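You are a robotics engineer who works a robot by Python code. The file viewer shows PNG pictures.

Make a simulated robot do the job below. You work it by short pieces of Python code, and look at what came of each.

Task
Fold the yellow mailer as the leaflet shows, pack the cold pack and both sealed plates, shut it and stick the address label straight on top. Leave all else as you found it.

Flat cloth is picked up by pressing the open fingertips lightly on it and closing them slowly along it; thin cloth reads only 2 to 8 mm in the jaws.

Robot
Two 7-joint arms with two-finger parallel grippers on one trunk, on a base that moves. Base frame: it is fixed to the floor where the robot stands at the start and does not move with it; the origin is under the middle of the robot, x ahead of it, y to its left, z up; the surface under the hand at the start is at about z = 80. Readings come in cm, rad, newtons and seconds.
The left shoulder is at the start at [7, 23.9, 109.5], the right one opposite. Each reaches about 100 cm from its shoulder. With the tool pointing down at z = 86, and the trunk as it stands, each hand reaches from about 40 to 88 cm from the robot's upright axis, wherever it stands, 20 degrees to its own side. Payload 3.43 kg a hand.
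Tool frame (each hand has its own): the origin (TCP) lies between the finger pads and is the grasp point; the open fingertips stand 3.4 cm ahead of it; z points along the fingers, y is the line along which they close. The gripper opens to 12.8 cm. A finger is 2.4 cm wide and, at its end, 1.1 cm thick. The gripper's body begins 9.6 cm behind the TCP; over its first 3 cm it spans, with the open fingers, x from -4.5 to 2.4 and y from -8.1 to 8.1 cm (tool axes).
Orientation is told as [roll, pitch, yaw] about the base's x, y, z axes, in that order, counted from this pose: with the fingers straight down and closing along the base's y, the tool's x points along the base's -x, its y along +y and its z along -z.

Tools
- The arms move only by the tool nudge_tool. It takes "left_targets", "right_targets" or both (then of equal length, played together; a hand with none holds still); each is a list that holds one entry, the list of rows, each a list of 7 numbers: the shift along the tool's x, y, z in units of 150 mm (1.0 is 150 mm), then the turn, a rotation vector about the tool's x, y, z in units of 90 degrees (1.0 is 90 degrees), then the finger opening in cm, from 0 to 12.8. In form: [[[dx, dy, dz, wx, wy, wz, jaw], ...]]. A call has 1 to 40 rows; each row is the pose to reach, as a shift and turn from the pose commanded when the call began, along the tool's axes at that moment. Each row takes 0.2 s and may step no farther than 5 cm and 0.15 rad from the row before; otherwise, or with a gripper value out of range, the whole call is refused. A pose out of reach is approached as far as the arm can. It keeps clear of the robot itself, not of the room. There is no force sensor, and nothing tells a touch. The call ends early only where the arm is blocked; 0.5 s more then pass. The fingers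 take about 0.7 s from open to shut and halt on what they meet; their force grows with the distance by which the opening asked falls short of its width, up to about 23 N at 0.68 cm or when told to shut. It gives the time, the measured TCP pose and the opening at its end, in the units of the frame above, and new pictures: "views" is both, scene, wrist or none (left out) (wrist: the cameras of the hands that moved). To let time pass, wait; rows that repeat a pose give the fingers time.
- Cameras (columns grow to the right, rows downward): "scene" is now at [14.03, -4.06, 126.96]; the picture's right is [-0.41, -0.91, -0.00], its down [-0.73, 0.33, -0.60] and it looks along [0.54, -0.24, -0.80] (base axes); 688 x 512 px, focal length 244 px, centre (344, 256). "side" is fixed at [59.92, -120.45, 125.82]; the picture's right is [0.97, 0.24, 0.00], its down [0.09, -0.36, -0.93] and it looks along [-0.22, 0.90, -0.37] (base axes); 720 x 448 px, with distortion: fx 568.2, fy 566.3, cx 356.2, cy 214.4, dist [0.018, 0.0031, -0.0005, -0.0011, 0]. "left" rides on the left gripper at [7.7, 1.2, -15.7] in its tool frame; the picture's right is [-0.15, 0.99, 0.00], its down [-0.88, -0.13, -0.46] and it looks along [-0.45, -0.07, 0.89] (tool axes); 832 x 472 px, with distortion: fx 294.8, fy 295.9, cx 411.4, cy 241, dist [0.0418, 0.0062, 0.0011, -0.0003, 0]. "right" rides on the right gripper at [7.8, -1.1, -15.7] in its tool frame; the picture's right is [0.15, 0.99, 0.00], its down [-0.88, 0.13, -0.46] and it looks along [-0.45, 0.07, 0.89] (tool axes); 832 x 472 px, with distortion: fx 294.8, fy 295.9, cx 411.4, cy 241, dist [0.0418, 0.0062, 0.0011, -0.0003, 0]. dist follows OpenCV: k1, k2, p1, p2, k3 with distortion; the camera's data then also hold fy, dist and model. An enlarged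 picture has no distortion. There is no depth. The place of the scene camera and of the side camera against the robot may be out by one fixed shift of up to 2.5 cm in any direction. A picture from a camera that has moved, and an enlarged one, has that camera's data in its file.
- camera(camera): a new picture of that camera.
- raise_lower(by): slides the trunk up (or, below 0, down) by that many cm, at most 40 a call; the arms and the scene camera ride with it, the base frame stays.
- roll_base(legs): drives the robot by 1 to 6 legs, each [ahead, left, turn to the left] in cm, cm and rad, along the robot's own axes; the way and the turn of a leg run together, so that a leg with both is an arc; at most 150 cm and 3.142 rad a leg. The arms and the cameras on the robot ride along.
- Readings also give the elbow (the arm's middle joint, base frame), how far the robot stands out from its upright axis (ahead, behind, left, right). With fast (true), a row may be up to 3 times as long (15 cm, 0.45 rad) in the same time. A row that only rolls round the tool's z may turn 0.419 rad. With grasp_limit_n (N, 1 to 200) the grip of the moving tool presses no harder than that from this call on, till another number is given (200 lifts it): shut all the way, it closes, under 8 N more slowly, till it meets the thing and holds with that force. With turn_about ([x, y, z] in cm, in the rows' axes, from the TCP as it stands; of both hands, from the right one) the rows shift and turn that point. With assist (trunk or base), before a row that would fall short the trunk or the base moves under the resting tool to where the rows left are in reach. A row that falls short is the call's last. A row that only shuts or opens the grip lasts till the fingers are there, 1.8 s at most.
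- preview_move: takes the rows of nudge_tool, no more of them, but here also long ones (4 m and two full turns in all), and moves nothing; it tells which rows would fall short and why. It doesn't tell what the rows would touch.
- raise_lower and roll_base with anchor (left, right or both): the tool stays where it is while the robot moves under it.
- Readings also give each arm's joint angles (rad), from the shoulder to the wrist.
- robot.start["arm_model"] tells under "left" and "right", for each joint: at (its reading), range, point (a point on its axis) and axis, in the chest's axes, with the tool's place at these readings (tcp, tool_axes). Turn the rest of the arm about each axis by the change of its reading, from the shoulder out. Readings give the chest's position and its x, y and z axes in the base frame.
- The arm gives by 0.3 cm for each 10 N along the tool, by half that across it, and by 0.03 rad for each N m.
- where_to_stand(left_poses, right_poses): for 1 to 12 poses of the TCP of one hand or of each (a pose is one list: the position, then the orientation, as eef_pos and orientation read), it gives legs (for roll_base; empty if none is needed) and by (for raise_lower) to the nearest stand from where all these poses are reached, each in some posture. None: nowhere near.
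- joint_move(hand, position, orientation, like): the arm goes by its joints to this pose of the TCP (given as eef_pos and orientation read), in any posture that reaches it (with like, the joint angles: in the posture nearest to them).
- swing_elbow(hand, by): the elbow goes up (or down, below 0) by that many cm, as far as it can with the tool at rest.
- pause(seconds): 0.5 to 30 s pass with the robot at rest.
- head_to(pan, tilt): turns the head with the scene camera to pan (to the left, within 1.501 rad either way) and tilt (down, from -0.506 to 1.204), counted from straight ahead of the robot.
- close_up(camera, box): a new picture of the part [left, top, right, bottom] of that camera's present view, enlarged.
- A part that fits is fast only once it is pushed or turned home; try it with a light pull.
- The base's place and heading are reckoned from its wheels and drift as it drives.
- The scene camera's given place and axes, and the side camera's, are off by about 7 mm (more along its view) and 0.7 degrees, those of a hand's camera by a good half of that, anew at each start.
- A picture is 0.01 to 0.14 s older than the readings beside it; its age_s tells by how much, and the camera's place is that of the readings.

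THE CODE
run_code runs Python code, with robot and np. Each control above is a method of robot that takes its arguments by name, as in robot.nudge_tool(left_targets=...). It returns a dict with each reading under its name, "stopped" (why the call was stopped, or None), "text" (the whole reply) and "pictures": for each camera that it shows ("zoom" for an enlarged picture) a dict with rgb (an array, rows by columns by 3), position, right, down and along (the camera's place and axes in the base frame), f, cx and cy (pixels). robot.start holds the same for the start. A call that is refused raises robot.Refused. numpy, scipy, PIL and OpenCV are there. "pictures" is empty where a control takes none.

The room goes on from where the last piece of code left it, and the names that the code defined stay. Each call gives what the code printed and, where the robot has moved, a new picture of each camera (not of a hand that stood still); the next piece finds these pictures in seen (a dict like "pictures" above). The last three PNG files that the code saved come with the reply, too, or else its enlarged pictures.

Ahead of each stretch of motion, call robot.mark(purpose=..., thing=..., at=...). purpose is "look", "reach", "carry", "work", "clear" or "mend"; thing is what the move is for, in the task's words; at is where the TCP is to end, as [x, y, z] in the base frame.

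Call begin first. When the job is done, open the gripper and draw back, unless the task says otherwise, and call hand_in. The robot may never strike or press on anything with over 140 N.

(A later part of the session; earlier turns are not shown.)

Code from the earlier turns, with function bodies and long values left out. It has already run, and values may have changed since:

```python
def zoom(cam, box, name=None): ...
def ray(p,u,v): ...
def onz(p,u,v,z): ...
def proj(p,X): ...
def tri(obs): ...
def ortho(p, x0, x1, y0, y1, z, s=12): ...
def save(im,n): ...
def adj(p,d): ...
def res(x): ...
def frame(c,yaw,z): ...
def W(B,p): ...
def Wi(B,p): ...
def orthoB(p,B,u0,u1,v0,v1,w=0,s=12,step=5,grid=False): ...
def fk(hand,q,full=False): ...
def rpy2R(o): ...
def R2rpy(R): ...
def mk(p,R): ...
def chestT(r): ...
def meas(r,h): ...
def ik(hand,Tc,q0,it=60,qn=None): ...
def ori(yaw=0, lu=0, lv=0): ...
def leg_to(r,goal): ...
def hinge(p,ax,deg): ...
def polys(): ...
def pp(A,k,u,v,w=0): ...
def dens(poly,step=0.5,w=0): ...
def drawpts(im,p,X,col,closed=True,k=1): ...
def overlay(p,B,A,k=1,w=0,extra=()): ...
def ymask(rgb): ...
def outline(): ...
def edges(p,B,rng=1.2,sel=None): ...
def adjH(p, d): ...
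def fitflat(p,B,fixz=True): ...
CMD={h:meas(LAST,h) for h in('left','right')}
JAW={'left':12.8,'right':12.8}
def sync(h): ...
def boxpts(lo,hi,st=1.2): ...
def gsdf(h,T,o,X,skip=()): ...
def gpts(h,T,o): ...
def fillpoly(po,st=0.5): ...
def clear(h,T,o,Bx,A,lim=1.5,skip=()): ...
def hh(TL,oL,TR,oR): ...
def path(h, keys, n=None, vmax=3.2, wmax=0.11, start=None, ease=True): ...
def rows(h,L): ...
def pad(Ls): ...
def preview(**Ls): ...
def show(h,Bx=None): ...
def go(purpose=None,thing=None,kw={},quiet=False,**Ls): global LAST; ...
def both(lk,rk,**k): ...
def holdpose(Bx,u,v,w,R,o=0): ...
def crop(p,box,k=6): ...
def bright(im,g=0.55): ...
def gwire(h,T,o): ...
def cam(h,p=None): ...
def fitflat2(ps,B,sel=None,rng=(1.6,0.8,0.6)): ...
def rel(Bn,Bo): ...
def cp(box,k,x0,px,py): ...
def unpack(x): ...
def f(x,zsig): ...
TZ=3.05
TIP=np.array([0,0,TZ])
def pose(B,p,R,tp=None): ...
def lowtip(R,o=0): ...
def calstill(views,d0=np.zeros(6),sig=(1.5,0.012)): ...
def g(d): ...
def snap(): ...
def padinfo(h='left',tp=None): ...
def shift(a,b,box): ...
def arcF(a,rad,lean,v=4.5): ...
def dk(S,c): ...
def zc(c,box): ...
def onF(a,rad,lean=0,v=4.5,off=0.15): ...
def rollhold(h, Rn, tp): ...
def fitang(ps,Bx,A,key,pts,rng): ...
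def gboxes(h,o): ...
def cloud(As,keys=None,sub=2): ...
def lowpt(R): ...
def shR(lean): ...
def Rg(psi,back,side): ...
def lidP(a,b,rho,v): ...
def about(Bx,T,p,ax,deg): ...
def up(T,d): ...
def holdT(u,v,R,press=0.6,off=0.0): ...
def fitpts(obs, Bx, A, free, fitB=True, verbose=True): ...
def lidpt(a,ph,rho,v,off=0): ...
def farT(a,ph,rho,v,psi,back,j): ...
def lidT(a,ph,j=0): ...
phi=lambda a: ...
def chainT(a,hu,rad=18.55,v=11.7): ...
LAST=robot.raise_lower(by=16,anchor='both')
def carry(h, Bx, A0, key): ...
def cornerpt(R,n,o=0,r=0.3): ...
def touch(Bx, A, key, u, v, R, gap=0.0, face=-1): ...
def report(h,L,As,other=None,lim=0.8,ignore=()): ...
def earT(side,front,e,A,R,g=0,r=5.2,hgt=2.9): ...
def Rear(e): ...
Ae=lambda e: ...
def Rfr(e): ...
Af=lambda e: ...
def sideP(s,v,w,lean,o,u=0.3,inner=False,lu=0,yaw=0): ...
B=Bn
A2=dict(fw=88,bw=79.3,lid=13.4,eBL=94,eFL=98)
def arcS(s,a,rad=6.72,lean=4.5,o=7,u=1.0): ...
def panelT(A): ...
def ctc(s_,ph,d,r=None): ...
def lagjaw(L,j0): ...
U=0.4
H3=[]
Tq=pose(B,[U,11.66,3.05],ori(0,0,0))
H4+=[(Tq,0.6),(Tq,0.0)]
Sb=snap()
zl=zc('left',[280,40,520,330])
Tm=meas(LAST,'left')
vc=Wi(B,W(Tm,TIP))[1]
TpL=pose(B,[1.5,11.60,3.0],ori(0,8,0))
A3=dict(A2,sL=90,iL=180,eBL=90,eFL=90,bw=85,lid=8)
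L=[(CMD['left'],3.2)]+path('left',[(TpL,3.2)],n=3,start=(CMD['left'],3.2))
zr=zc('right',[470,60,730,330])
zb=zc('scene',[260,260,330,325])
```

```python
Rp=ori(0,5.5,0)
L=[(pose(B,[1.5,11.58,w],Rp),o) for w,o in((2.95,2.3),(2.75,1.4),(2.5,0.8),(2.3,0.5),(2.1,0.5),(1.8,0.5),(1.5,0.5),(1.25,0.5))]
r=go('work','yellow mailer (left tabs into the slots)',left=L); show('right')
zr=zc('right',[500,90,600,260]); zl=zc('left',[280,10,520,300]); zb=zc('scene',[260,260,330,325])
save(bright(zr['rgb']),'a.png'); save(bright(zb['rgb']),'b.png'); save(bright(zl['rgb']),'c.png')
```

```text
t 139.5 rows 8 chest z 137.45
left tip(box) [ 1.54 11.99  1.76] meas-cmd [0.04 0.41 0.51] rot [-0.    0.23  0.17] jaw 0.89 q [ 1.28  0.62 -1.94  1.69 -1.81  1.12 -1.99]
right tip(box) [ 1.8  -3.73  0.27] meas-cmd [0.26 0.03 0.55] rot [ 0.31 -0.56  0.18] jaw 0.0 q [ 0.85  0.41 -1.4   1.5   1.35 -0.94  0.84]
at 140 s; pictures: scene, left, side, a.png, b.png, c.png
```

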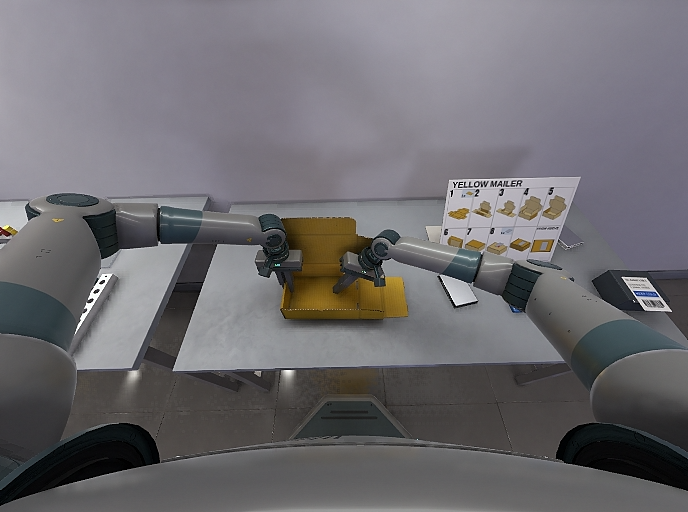

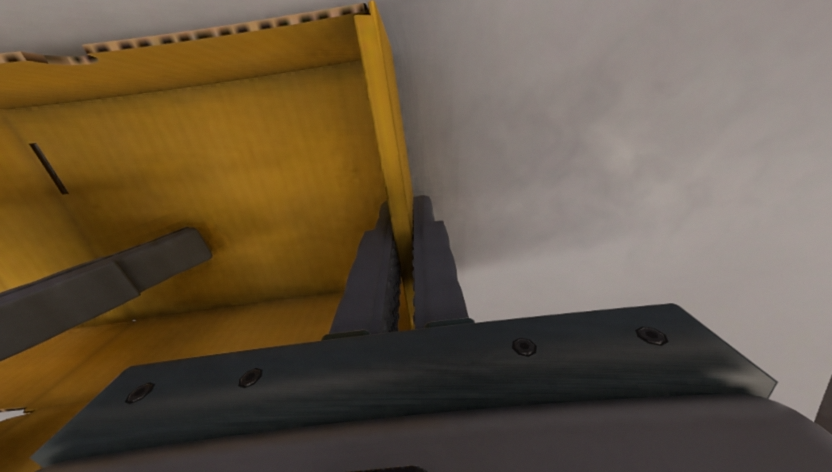

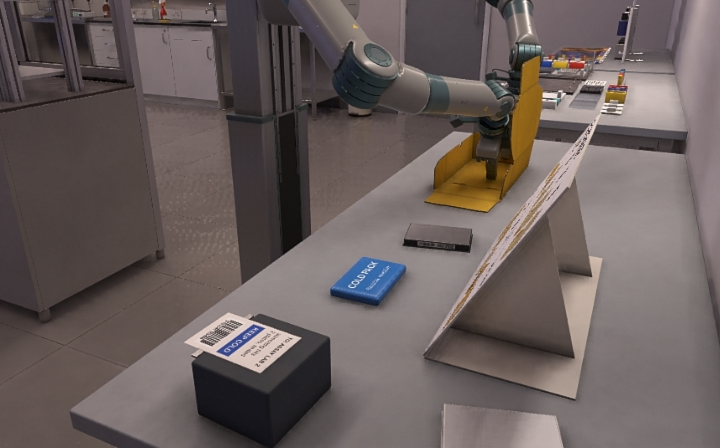

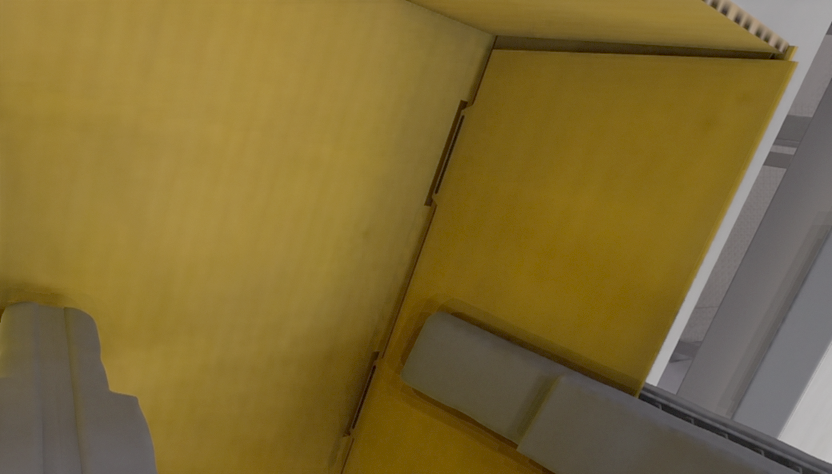

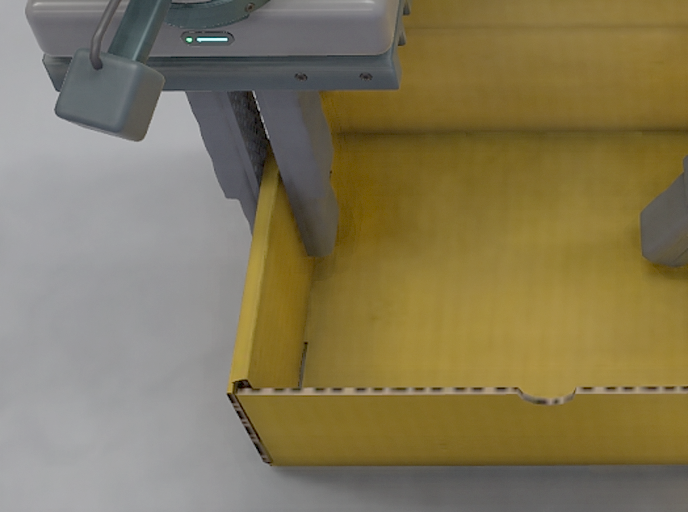

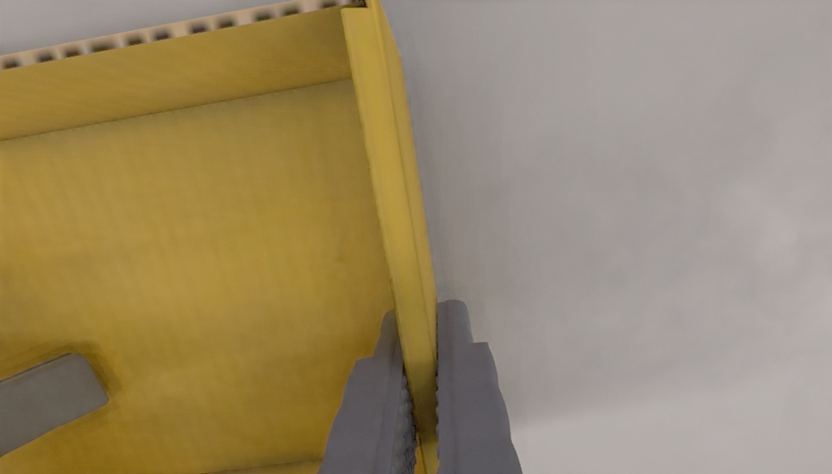

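```python
z1=zc('right',[520,115,600,175]); z2=zc('scene',[272,288,308,320]); z3=zc('right',[640,80,720,135])
A3=dict(A2,sL=90,iL=180,eBL=90,eFL=90,bw=85,lid=6)
def st(im,lo=2,hi=99.5):
    f=im.astype(float); a,b=np.percentile(f,lo),np.percentile(f,hi); return (255*np.clip((f-a)/(b-a),0,1)**0.7).astype(np.uint8)
save(np.vstack([st(z1['rgb']),overlay(dict(z1,rgb=st(z1['rgb'])),B,A3)]),'a.png'); save(np.hstack([st(z2['rgb']),overlay(dict(z2,rgb=st(z2['rgb'])),B,A3)]),'b.png'); save(np.vstack([st(z3['rgb']),overlay(dict(z3,rgb=st(z3['rgb'])),B,A3)]),'c.png')
print(Wi(B,z1['position']),Wi(B,z2['position']),z1['f'],z2['f'])
```

```text
[ -3.89 -15.54  15.05] [-37.52  -7.92  75.74] 2349.8 3908.6
at 140 s; pictures: a.png, b.png, c.png
```

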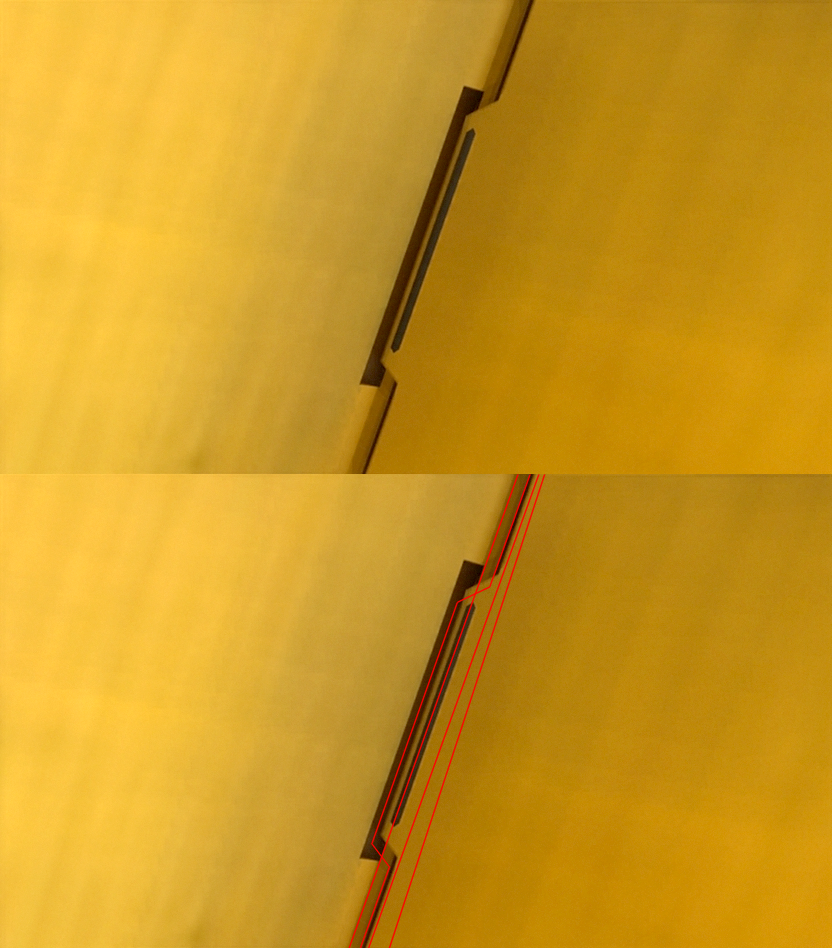

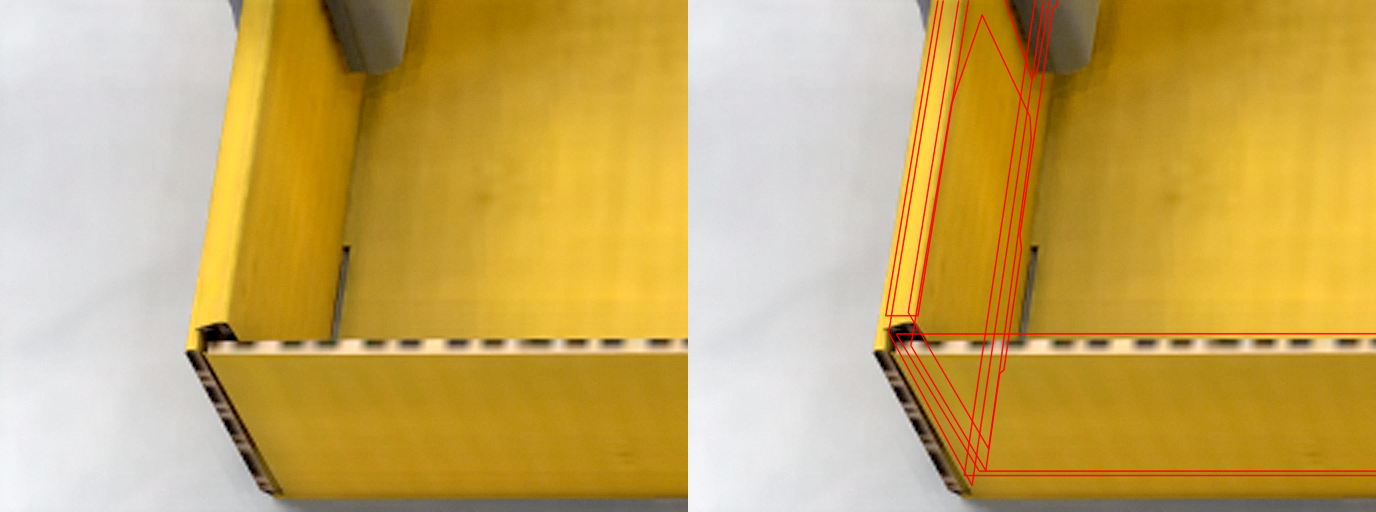

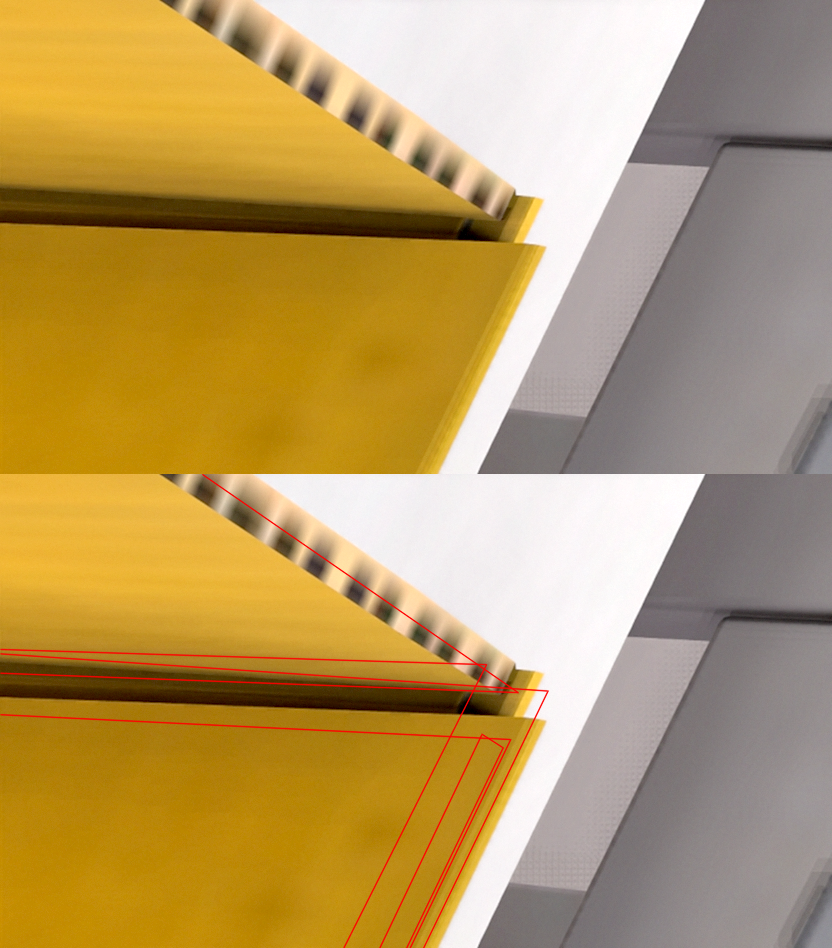

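```python
Rp=ori(0,5.5,-5.5)
L=[(pose(B,[1.5,12.0,2.0],ori(0,5.5,-1.5)),1.9),(pose(B,[1.5,12.15,2.9],ori(0,5.5,-4.5)),1.9),(pose(B,[1.5,12.17,3.1],Rp),1.5)]
L+=[(pose(B,[1.5,v,w],Rp),o) for v,w,o in((12.15,2.9,0.95),(12.17,2.55,0.95),(12.2,2.15,1.0),(12.22,1.75,1.02),(12.23,1.4,1.05))]
r=go('mend','yellow mailer (left tabs into the slots)',left=L); show('right')
z1b=zc('right',[520,115,600,175]); z2b=zc('scene',[272,288,308,320]); z3b=zc('right',[640,80,720,135])
save(np.vstack([st(z1['rgb']),st(z1b['rgb'])]),'a.png'); save(np.hstack([st(z2['rgb']),st(z2b['rgb'])]),'b.png'); save(np.vstack([st(z3['rgb']),st(z3b['rgb'])]),'c.png')
```

```text
t 141.6 rows 8 chest z 136.97
left tip(box) [ 1.55 12.24  1.76] meas-cmd [0.05 0.01 0.36] rot [-1.08  0.08  0.13] jaw 1.27 q [ 1.31  0.58 -1.98  1.69 -1.82  1.17 -1.93]
right tip(box) [ 1.83 -3.7   0.26] meas-cmd [0.3  0.06 0.54] rot [ 0.43 -0.66  0.06] jaw 0.0 q [ 0.85  0.41 -1.4   1.51  1.35 -0.94  0.85]
at 142 s; pictures: scene, left, side, a.png, b.png, c.png
```

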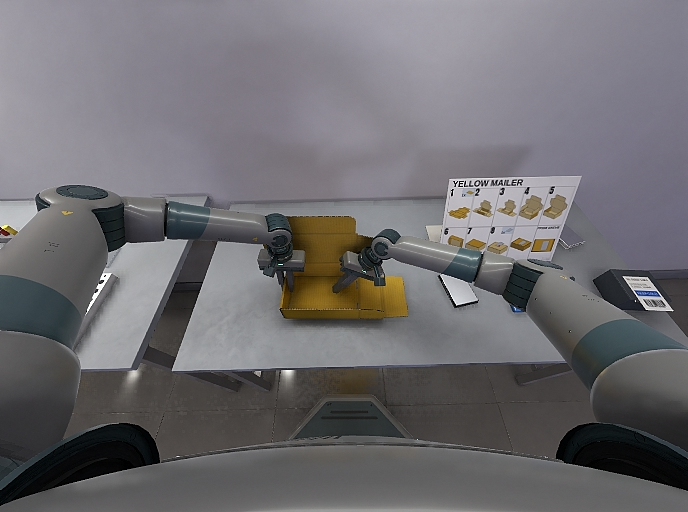

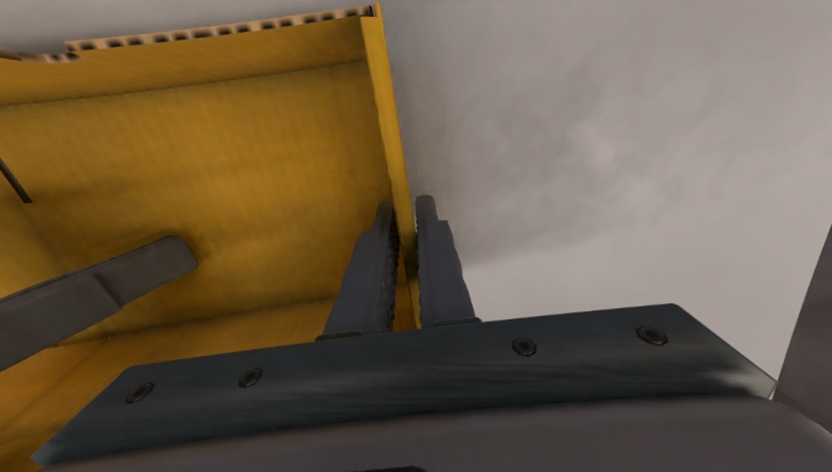

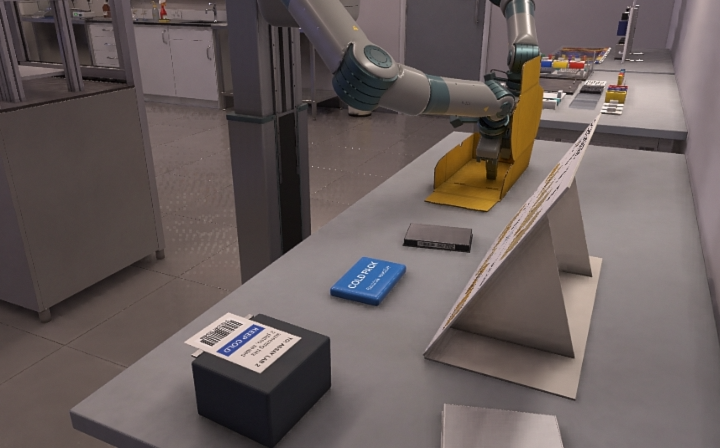

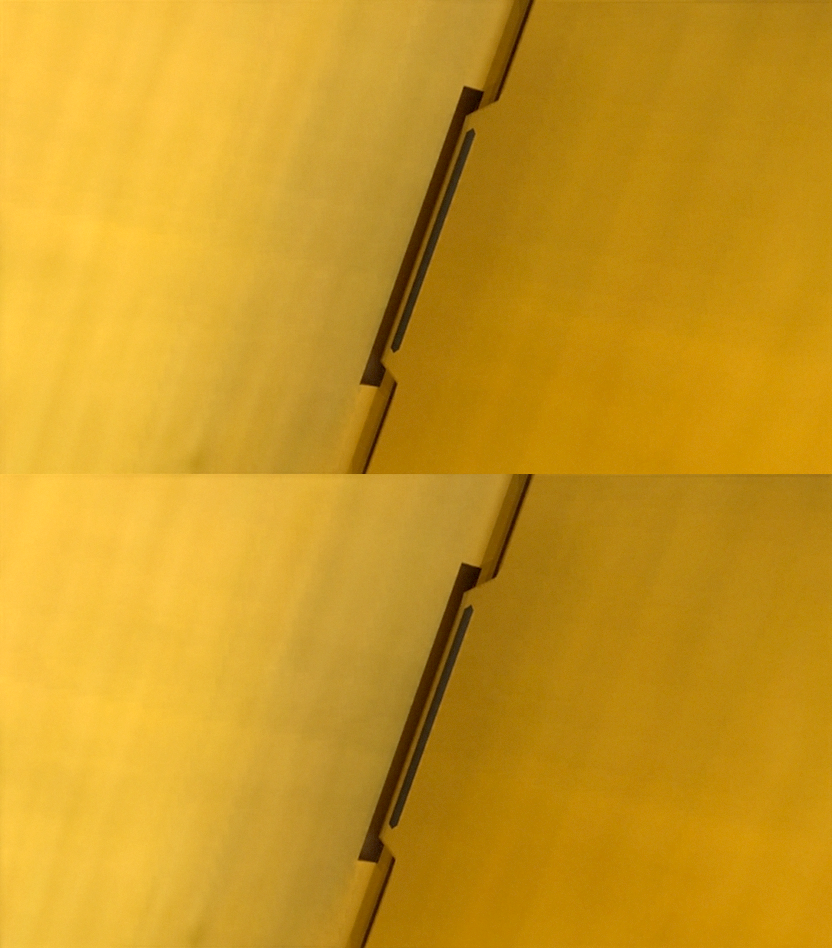

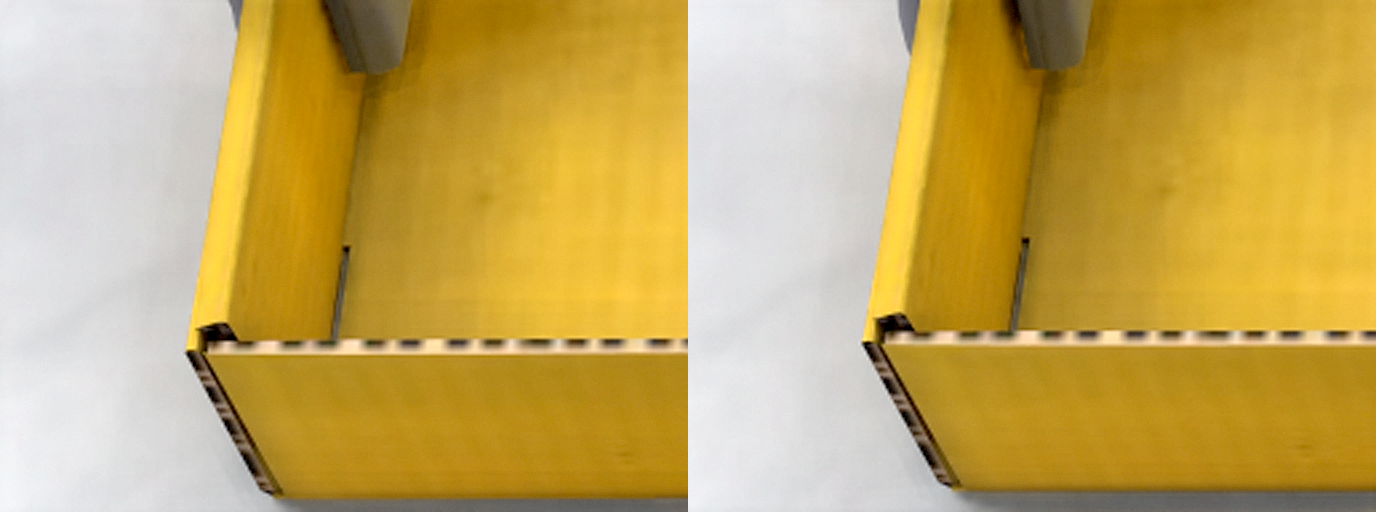

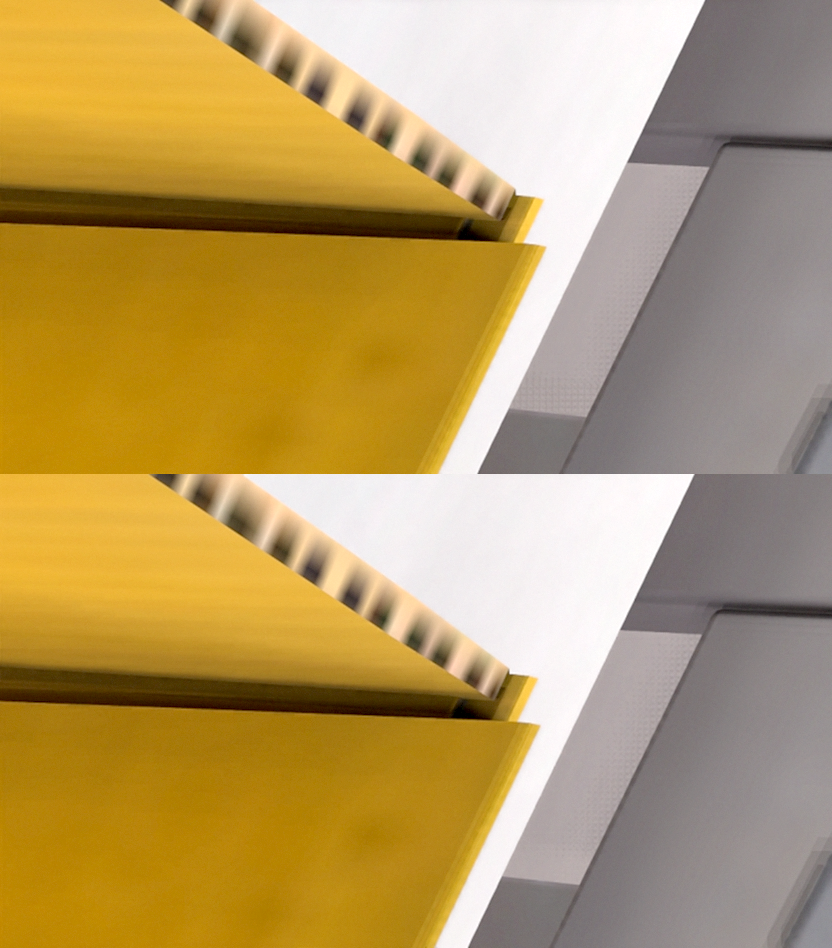

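```python
TL=meas(LAST,'left'); A3=dict(A2,sL=90,iL=180,rL=62,eBL=90,eFL=90,bw=85,lid=6)
def cornerT(p,R):
    c=lowpt(R); return pose(B,np.array(p,float)+[0,0,0.3],R,c)
for lu,lv in((-6,-44),(-8,-48),(-12,-40),(-16,-36),(-20,-34)):
    T=cornerT([-4.6,11.5,7.9],ori(0,lu,lv)); print(lu,lv,hh(TL,1.3,T,0),clear('right',T,0,B,A3,1.5),lowpt(ori(0,lu,lv)))
```

```text
-6 -44 (-0.33, 'wrist') {'eFL': (0.58, 'tip'), 'sL': (0.4, 'tip'), 'rL': (-0.15, 'tip'), 'iL': (-0.15, 'tip')} [ 0.9  -0.8   2.75]
-8 -48 (-0.02, 'wrist') {'eFL': (0.57, 'tip'), 'sL': (0.38, 'tip'), 'rL': (-0.13, 'tip'), 'iL': (-0.13, 'tip')} [ 0.9  -0.8   2.75]
-12 -40 (0.19, 'cam') {'eFL': (0.58, 'tip'), 'sL': (0.39, 'tip'), 'rL': (-0.16, 'tip'), 'iL': (-0.16, 'tip')} [ 0.9  -0.8   2.75]
-16 -36 (-0.84, 'cam') {'eFL': (0.58, 'tip'), 'sL': (0.39, 'tip'), 'rL': (-0.14, 'tip'), 'iL': (-0.14, 'tip')} [ 0.9  -0.8   2.75]
-20 -34 (-1.3, 'cam') {'eFL': (0.57, 'tip'), 'sL': (0.38, 'tip'), 'rL': (-0.13, 'tip'), 'iL': (-0.13, 'tip')} [ 0.9  -0.8   2.75]
at 142 s; pictures: none, as the robot has not moved
```

```python
def fingT(p,R,o,s=1):
    # lowest rounded corner of the finger on the tool's s*y side goes to p
    c=np.array([[sx*0.9,s*(o/2+0.06+y),TZ-0.3] for sx in(1,-1) for y in(0.3,0.8)]); z=(c@R.T)[:,2]; w_=np.exp(-(z-z.min())/0.05); c=(c*w_[:,None]).sum(0)/w_.sum()
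    return pose(B,np.array(p,float)+[0,0,0.3],R,c)
res_=[]
for o in(5,8,11):
  for lu in(-4,-10):
    for lv in(-24,-30,-36):
      for u in(-5.5,):
        T=fingT([u,11.55,7.9],ori(0,lu,lv),o); c=clear('right',T,o,B,A3,2.5)
        for k in('eFL','sL','rL','iL'): c.pop(k,None)
        print(o,lu,lv,hh(TL,1.3,T,o),c)
```

```text
5 -4 -24 (-0.35, 'cam') {'fw': (1.98, 'tip')}
5 -4 -30 (0.38, 'wrist') {'fw': (1.71, 'fin')}
5 -4 -36 (0.39, 'wrist') {'fw': (1.63, 'fin')}
5 -10 -24 (-0.38, 'cam') {'fw': (2.0, 'fin')}
5 -10 -30 (0.96, 'cam') {'fw': (1.72, 'fin')}
5 -10 -36 (1.45, 'wrist') {'fw': (1.65, 'fin')}
8 -4 -24 (0.42, 'wrist') {'fw': (1.68, 'fin')}
8 -4 -30 (0.44, 'wrist') {'fw': (1.63, 'fin')}
8 -4 -36 (1.35, 'wrist') {'base': (2.35, 'tip'), 'fw': (1.58, 'fin')}
8 -10 -24 (1.04, 'cam') {'fw': (1.69, 'fin')}
8 -10 -30 (1.5, 'wrist') {'fw': (1.61, 'fin')}
8 -10 -36 (1.77, 'wrist') {'base': (2.38, 'tip'), 'fw': (1.55, 'fin')}
11 -4 -24 (0.45, 'wrist') {'fw': (1.64, 'fin')}
11 -4 -30 (1.03, 'wrist') {'base': (1.68, 'tip'), 'fw': (1.57, 'fin')}
11 -4 -36 (1.41, 'body2') {'base': (0.6, 'tip'), 'fw': (1.49, 'fin')}
11 -10 -24 (1.56, 'wrist') {'fw': (1.57, 'fin')}
11 -10 -30 (1.66, 'wrist') {'base': (1.73, 'tip'), 'fw': (1.44, 'fin')}
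11 -10 -36 (2.3, 'body2') {'base': (0.66, 'tip'), 'fw': (1.31, 'fin')}
at 142 s; pictures: none, as the robot has not moved
```

```python
Rq=ori(0,-11,-28); oq=9
Tm=meas(LAST,'right'); CMD0=CMD['right'].copy()
K=[(up(CMD0,3.0),1.5),(fingT([-2.5,5.0,9.0],ori(0,-6,-30),6),6),(fingT([-5.2,10.8,9.7],Rq,oq),oq),(fingT([-5.3,11.6,9.0],Rq,oq),oq)]
L=path('right',K,vmax=3.0)
report('right',L,[A3]*len(L),(TL,1.3),lim=1.2)
preview(right=L)
```

```text
0 [ 1.53 -3.76  1.73] {'base': (0.76, 'tip'), 'lid': (0.28, 'body2'), 'tuck': (0.7, 'body2'), 'dR': (-0.04, 'wrist')} leaf  
1 [ 1.39 -3.48  3.76] {'lid': (0.98, 'body2'), 'tuck': (0.99, 'body2'), 'dR': (0.8, 'body2')} leaf  
2 [ 0.39 -1.53  5.84] {} leaf  
3 [-1.07  1.29  7.26] {} leaf  hand 1.8
4 [-2.51  3.72  7.55] {} leaf  hand 1.1
5 [-3.83  5.93  7.63] {} leaf  hand 1.1
6 [-4.16  7.39  6.94] {'rL': (0.91, 'tip'), 'iL': (0.91, 'tip')} leaf  hand 1.4
every row is in reach
at 142 s; pictures: scene, side
```

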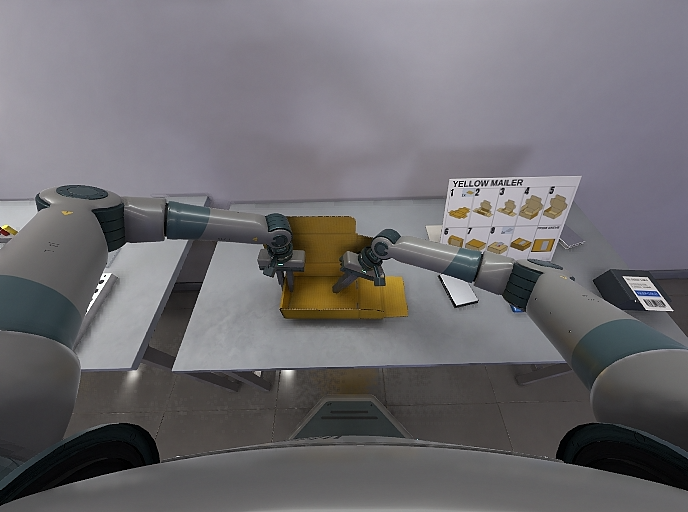

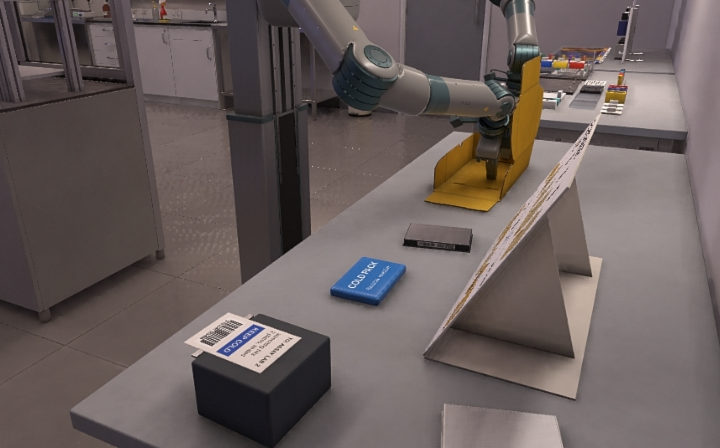

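```python
K=[(up(CMD0,2.6),1.5),(fingT([-3.8,4.2,8.6],ori(0,-10,-32),6),6),(fingT([-5.3,10.6,9.5],Rq,oq),oq),(fingT([-5.4,11.6,8.9],Rq,oq),oq)]
L=path('right',K,vmax=3.0)
report('right',L,[A3]*len(L),(TL,1.3),lim=1.0)
r=go('mend','yellow mailer (left tabs into the slots)',right=L); show('left')
Sb=snap(); zb=zc('scene',[260,260,330,325]); pr=dk(Sb,'right')
save(overlay(pr,B,A3),'a.png'); save(bright(zb['rgb']),'b.png')
```

```text
0 [ 1.53 -3.76  1.68] {'base': (0.67, 'tip'), 'lid': (0.28, 'body2'), 'tuck': (0.74, 'body2'), 'dR': (-0.04, 'wrist')} leaf  
1 [ 1.14 -3.41  3.62] {} leaf  
2 [-0.6  -1.69  5.56] {} leaf  
3 [-2.45  0.8   6.86] {} leaf  hand 3.1
4 [-3.32  3.33  7.26] {} leaf  hand 2.1
5 [-4.01  5.77  7.43] {} leaf  hand 1.4
6 [-4.26  7.39  6.84] {'rL': (0.81, 'tip'), 'iL': (0.81, 'tip')} leaf  hand 1.5
t 143.6 rows 7 chest z 137.11
right tip(box) [-4.28  7.41  6.76] meas-cmd [-0.02  0.02 -0.08] rot [ 0.12 -0.24  0.05] jaw 9.03 q [ 0.83  0.22 -1.45  1.86  0.68 -1.21  1.57]
left tip(box) [ 1.44 12.12  1.75] meas-cmd [-0.06 -0.11  0.35] rot [-1.2   0.25  0.09] jaw 1.26 q [ 1.31  0.58 -1.98  1.69 -1.82  1.17 -1.93]
at 144 s; pictures: scene, right, side, a.png, b.png
```

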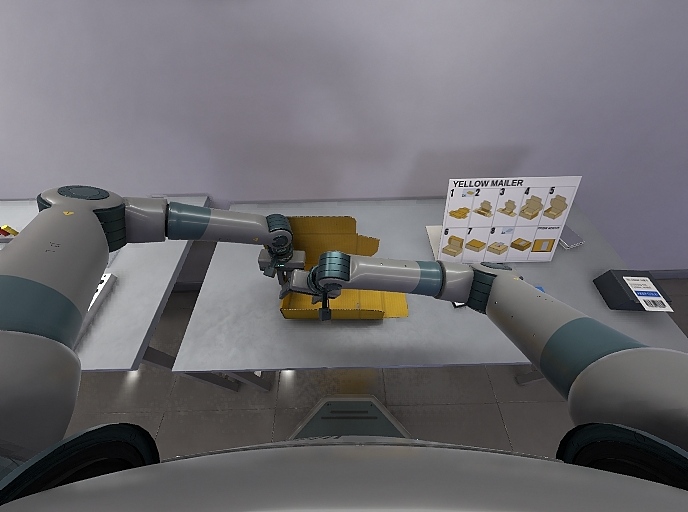

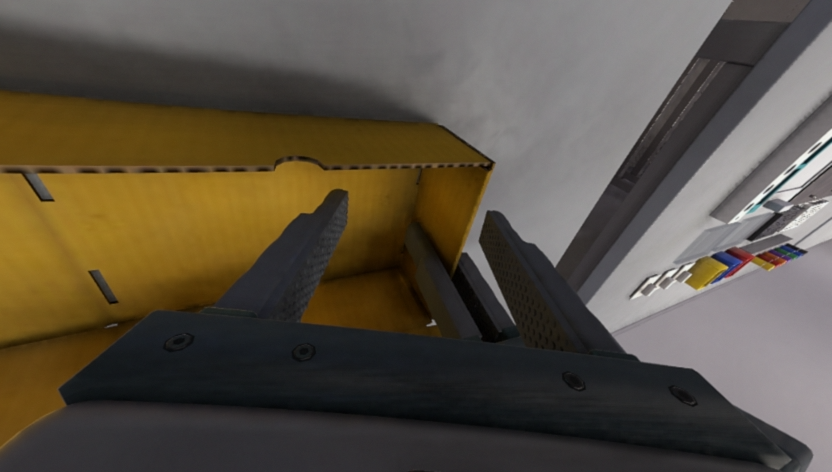

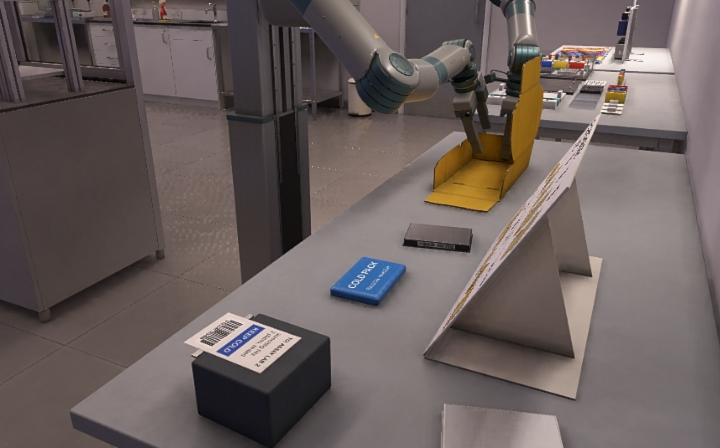

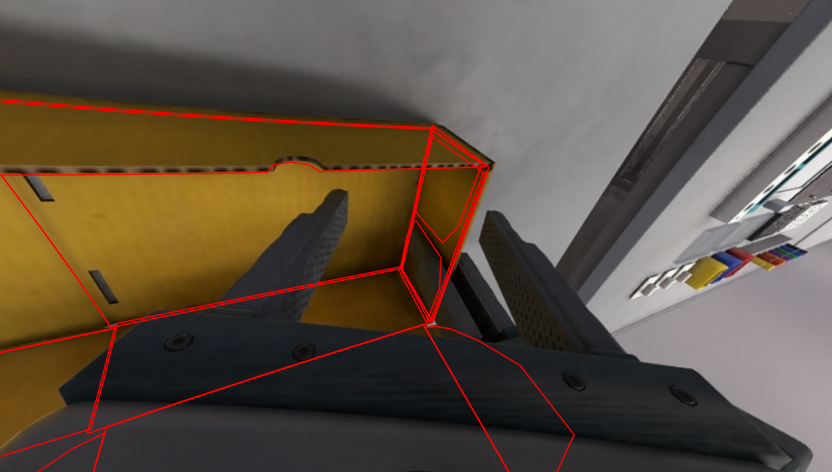

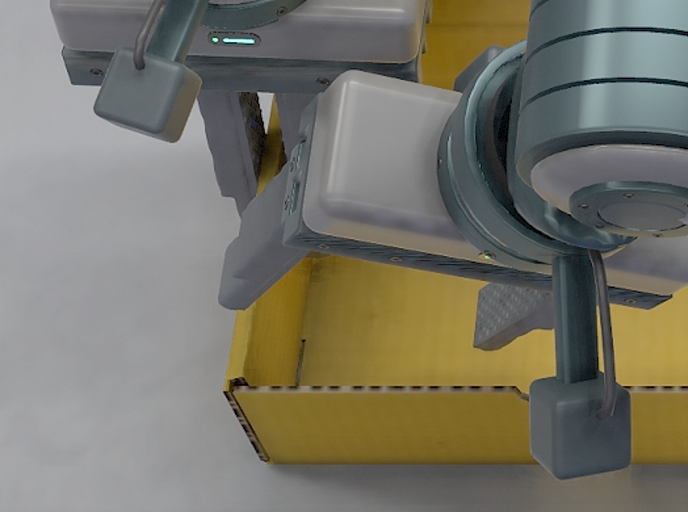

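```python
t0=zc('right',[385,150,505,220])
L=[(fingT([-5.4,11.58,w],Rq,oq),oq) for w in(8.2,7.75,7.35,7.05,7.05)]
r=go('work','yellow mailer (left tabs into the slots)',right=L); show('left')
t1=zc('right',[385,140,505,210]); z2c=zc('scene',[272,288,308,320])
save(np.vstack([st(t0['rgb']),st(t1['rgb'])]),'a.png'); save(np.hstack([st(z2b['rgb']),st(z2c['rgb'])]),'b.png')
```

```text
t 144.6 rows 5 chest z 137.12
right tip(box) [-4.04  7.39  5.55] meas-cmd [0.22 0.02 0.56] rot [ 1.13 -0.4   0.06] jaw 9.1 q [ 0.81  0.23 -1.45  1.83  0.66 -1.16  1.54]
left tip(box) [ 1.44 12.14  1.74] meas-cmd [-0.06 -0.09  0.34] rot [-1.14  0.19  0.08] jaw 1.27 q [ 1.31  0.58 -1.98  1.69 -1.82  1.17 -1.94]
at 145 s; pictures: scene, right, side, a.png, b.png
```

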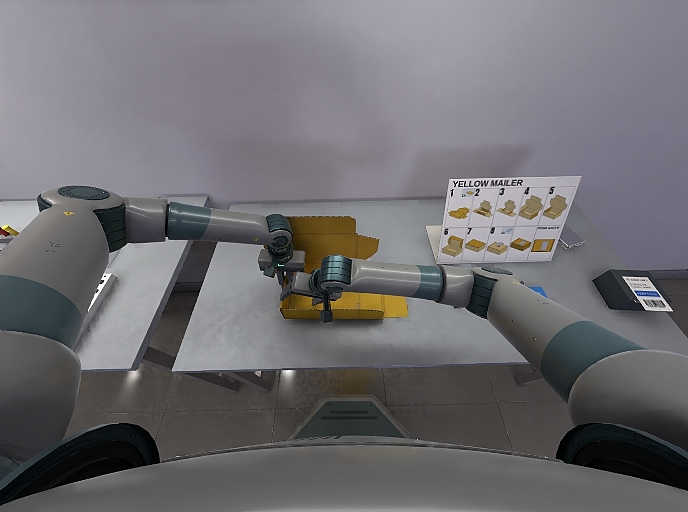

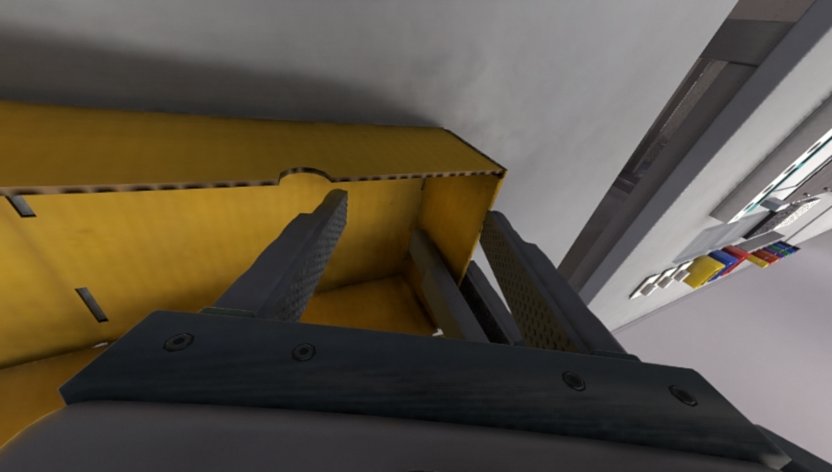

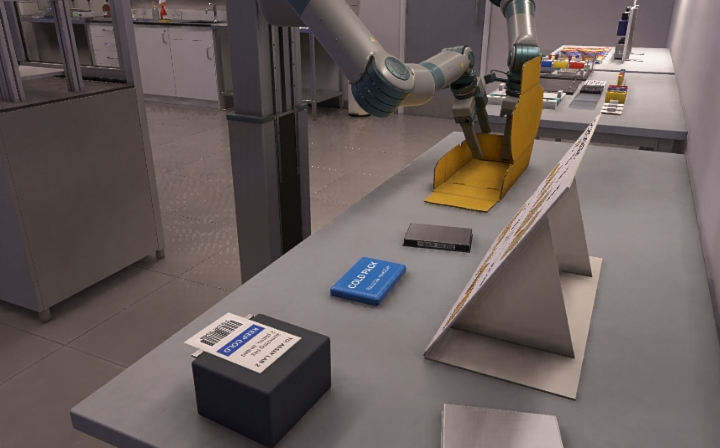

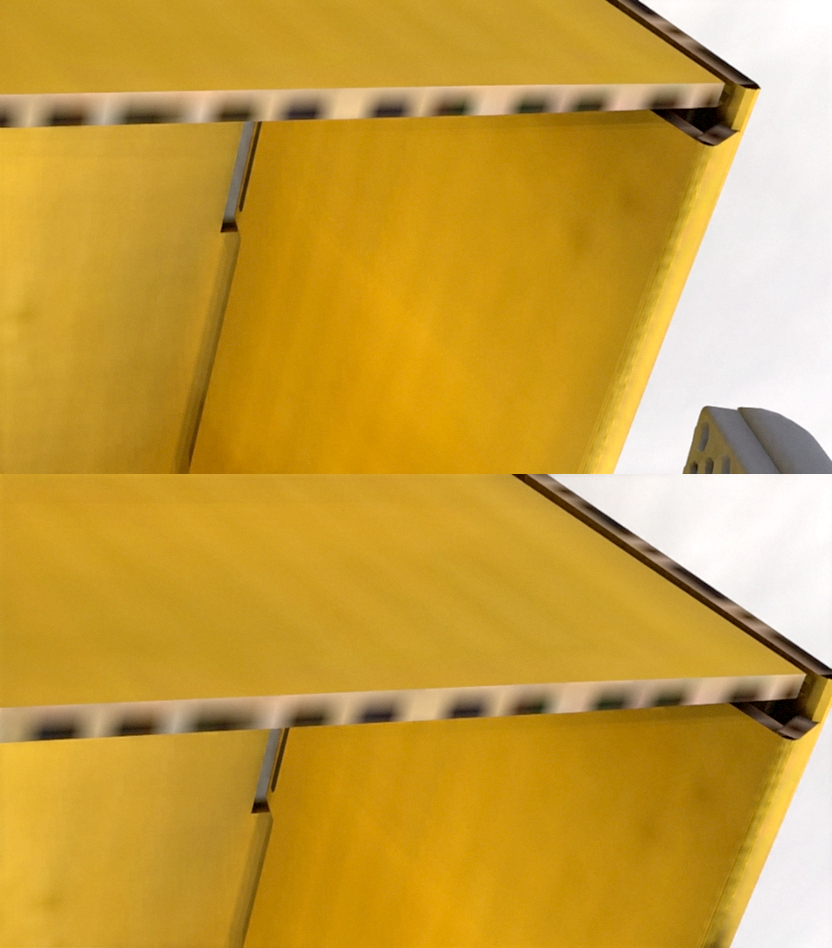

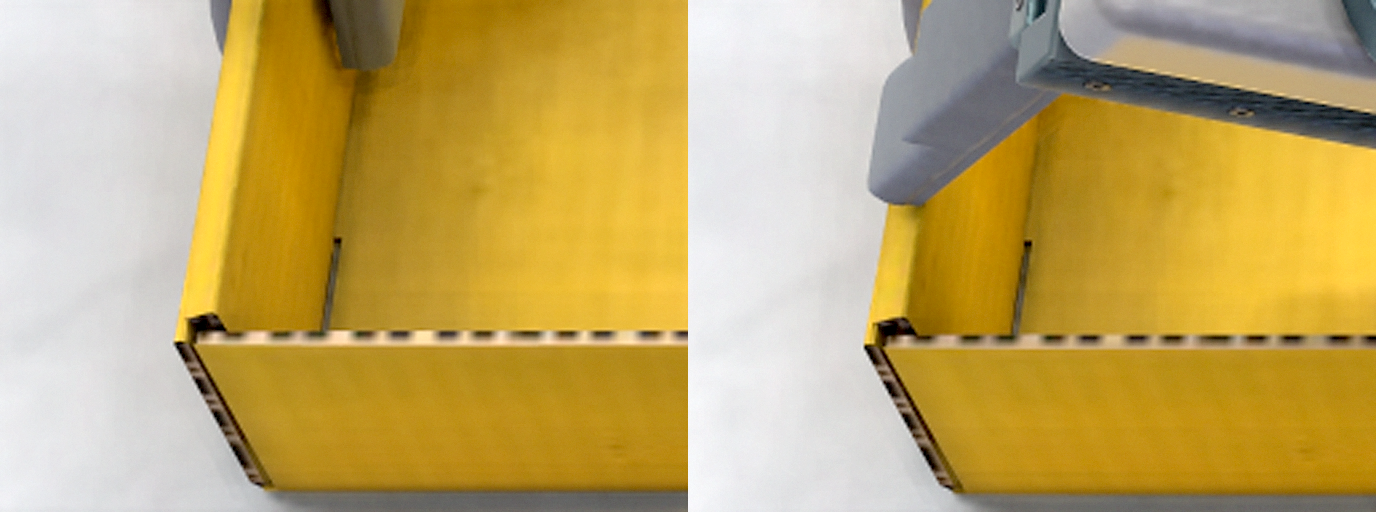

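```python
zB=B[2,3]
def reg(p,px,ref):
    X=onz(p,*px,zB); q=dict(p); q['position']=np.array(p['position'])+(ref-X); return q
ref=onz(z1,360,384,zB); print('slot near-back corner',Wi(B,ref),'far-back',Wi(B,onz(z1,380,386,zB)),'near-front',Wi(B,onz(z1,463,87,zB)),'far-front',Wi(B,onz(z1,483,92,zB)))
t0r=reg(t0,(221,232),ref); print(Wi(B,t0['position']),'far-back in view 2',Wi(B,onz(t0r,237,231,zB)))
for n,a,b in(('tip',(382,360),(235,214)),('root',(397,383),(241,232)),('bead end',(395,352),(241,210))):
    X,e=tri([(z1,*a),(t0r,*b)]); print(n,Wi(B,X),e)
t2=zc('right',[405,168,445,198]); t3=zc('right',[475,160,520,195])
save(np.hstack([crop(dict(rgb=st(t0['rgb'])),[190,110,310,290],5),crop(dict(rgb=st(t1['rgb'])),[222,216,342,396],5)]),'a.png')
save(np.hstack([crop(dict(rgb=st(t0['rgb'])),[630,50,790,200],4),crop(dict(rgb=st(t1['rgb'])),[672,166,832,316],4)]),'b.png')
```

```text
slot near-back corner [-2.71 11.12  0.  ] far-back [-2.72 11.55  0.  ] near-front [-5.94 11.08  0.  ] far-front [-5.95 11.52  0.  ]
[-14.78  -1.9   20.92] far-back in view 2 [-2.71 11.37  0.  ]
tip [-3.02 11.22  0.09] [0.01 0.01]
root [-2.84 11.25  0.32] [0.04 0.04]
bead end [-3.13 11.23  0.21] [0.01 0.01]
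at 145 s; pictures: a.png, b.png
```

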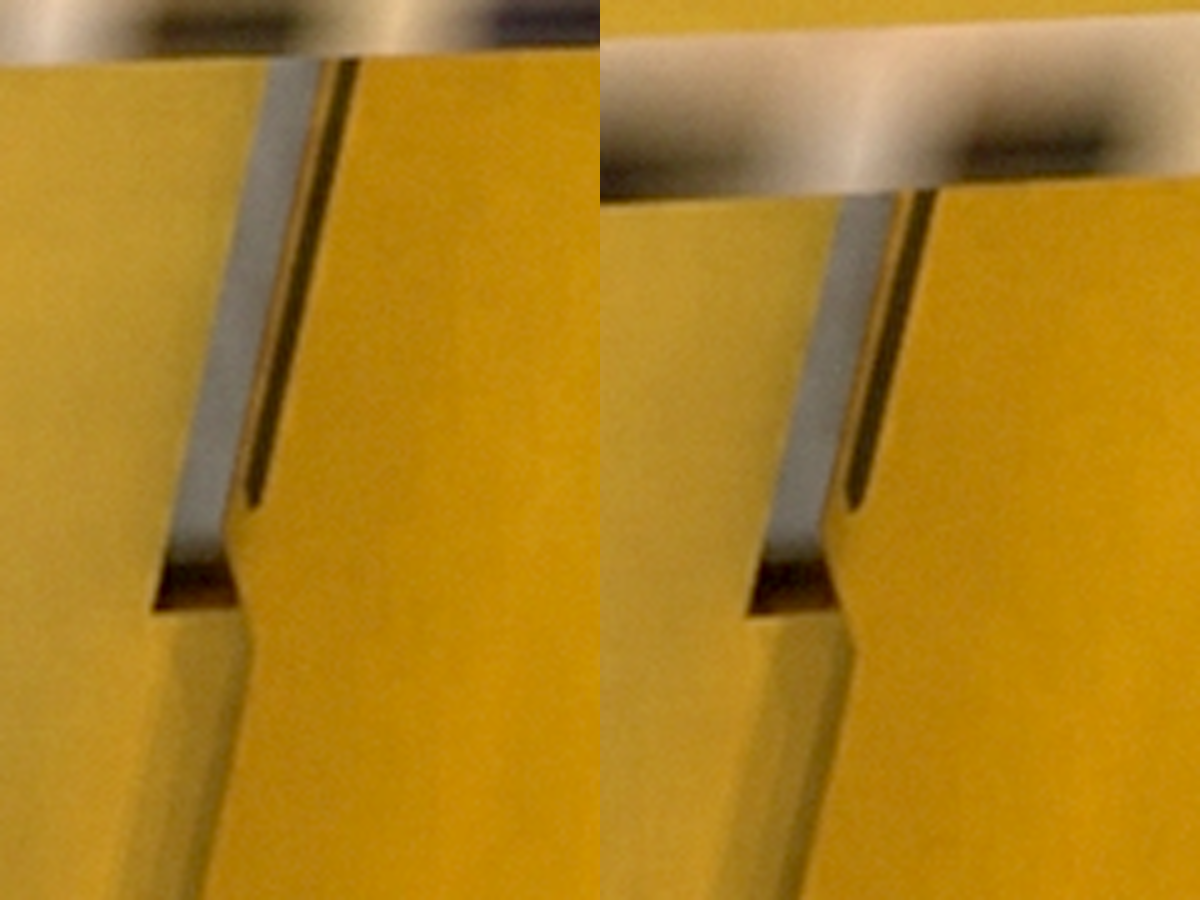

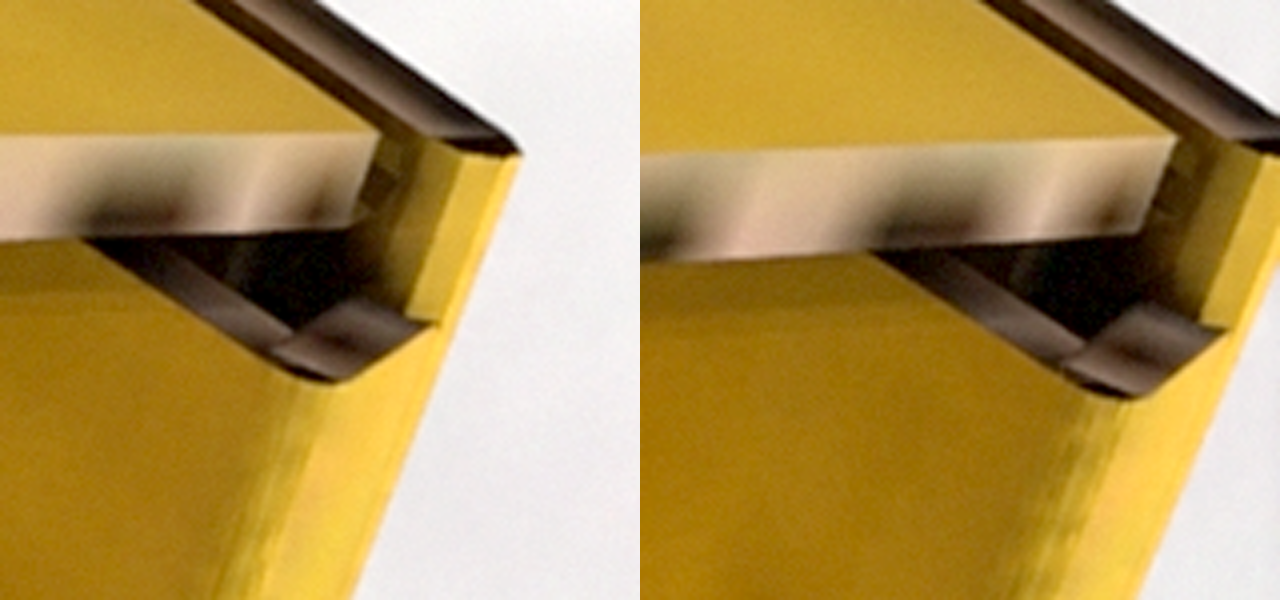

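```python
zs=zc('side',[410,45,570,225]); zq=zc('scene',[270,200,420,325]); zk=zc('right',[380,240,480,345]); zl=zc('left',[280,250,480,345])
save(np.vstack([bright(zk['rgb']),bright(zl['rgb'])]),'c.png')
save(overlay(zs,B,A3),'a.png'); save(overlay(zq,B,A3),'b.png')
```

```text
at 145 s; pictures: c.png, a.png, b.png
```

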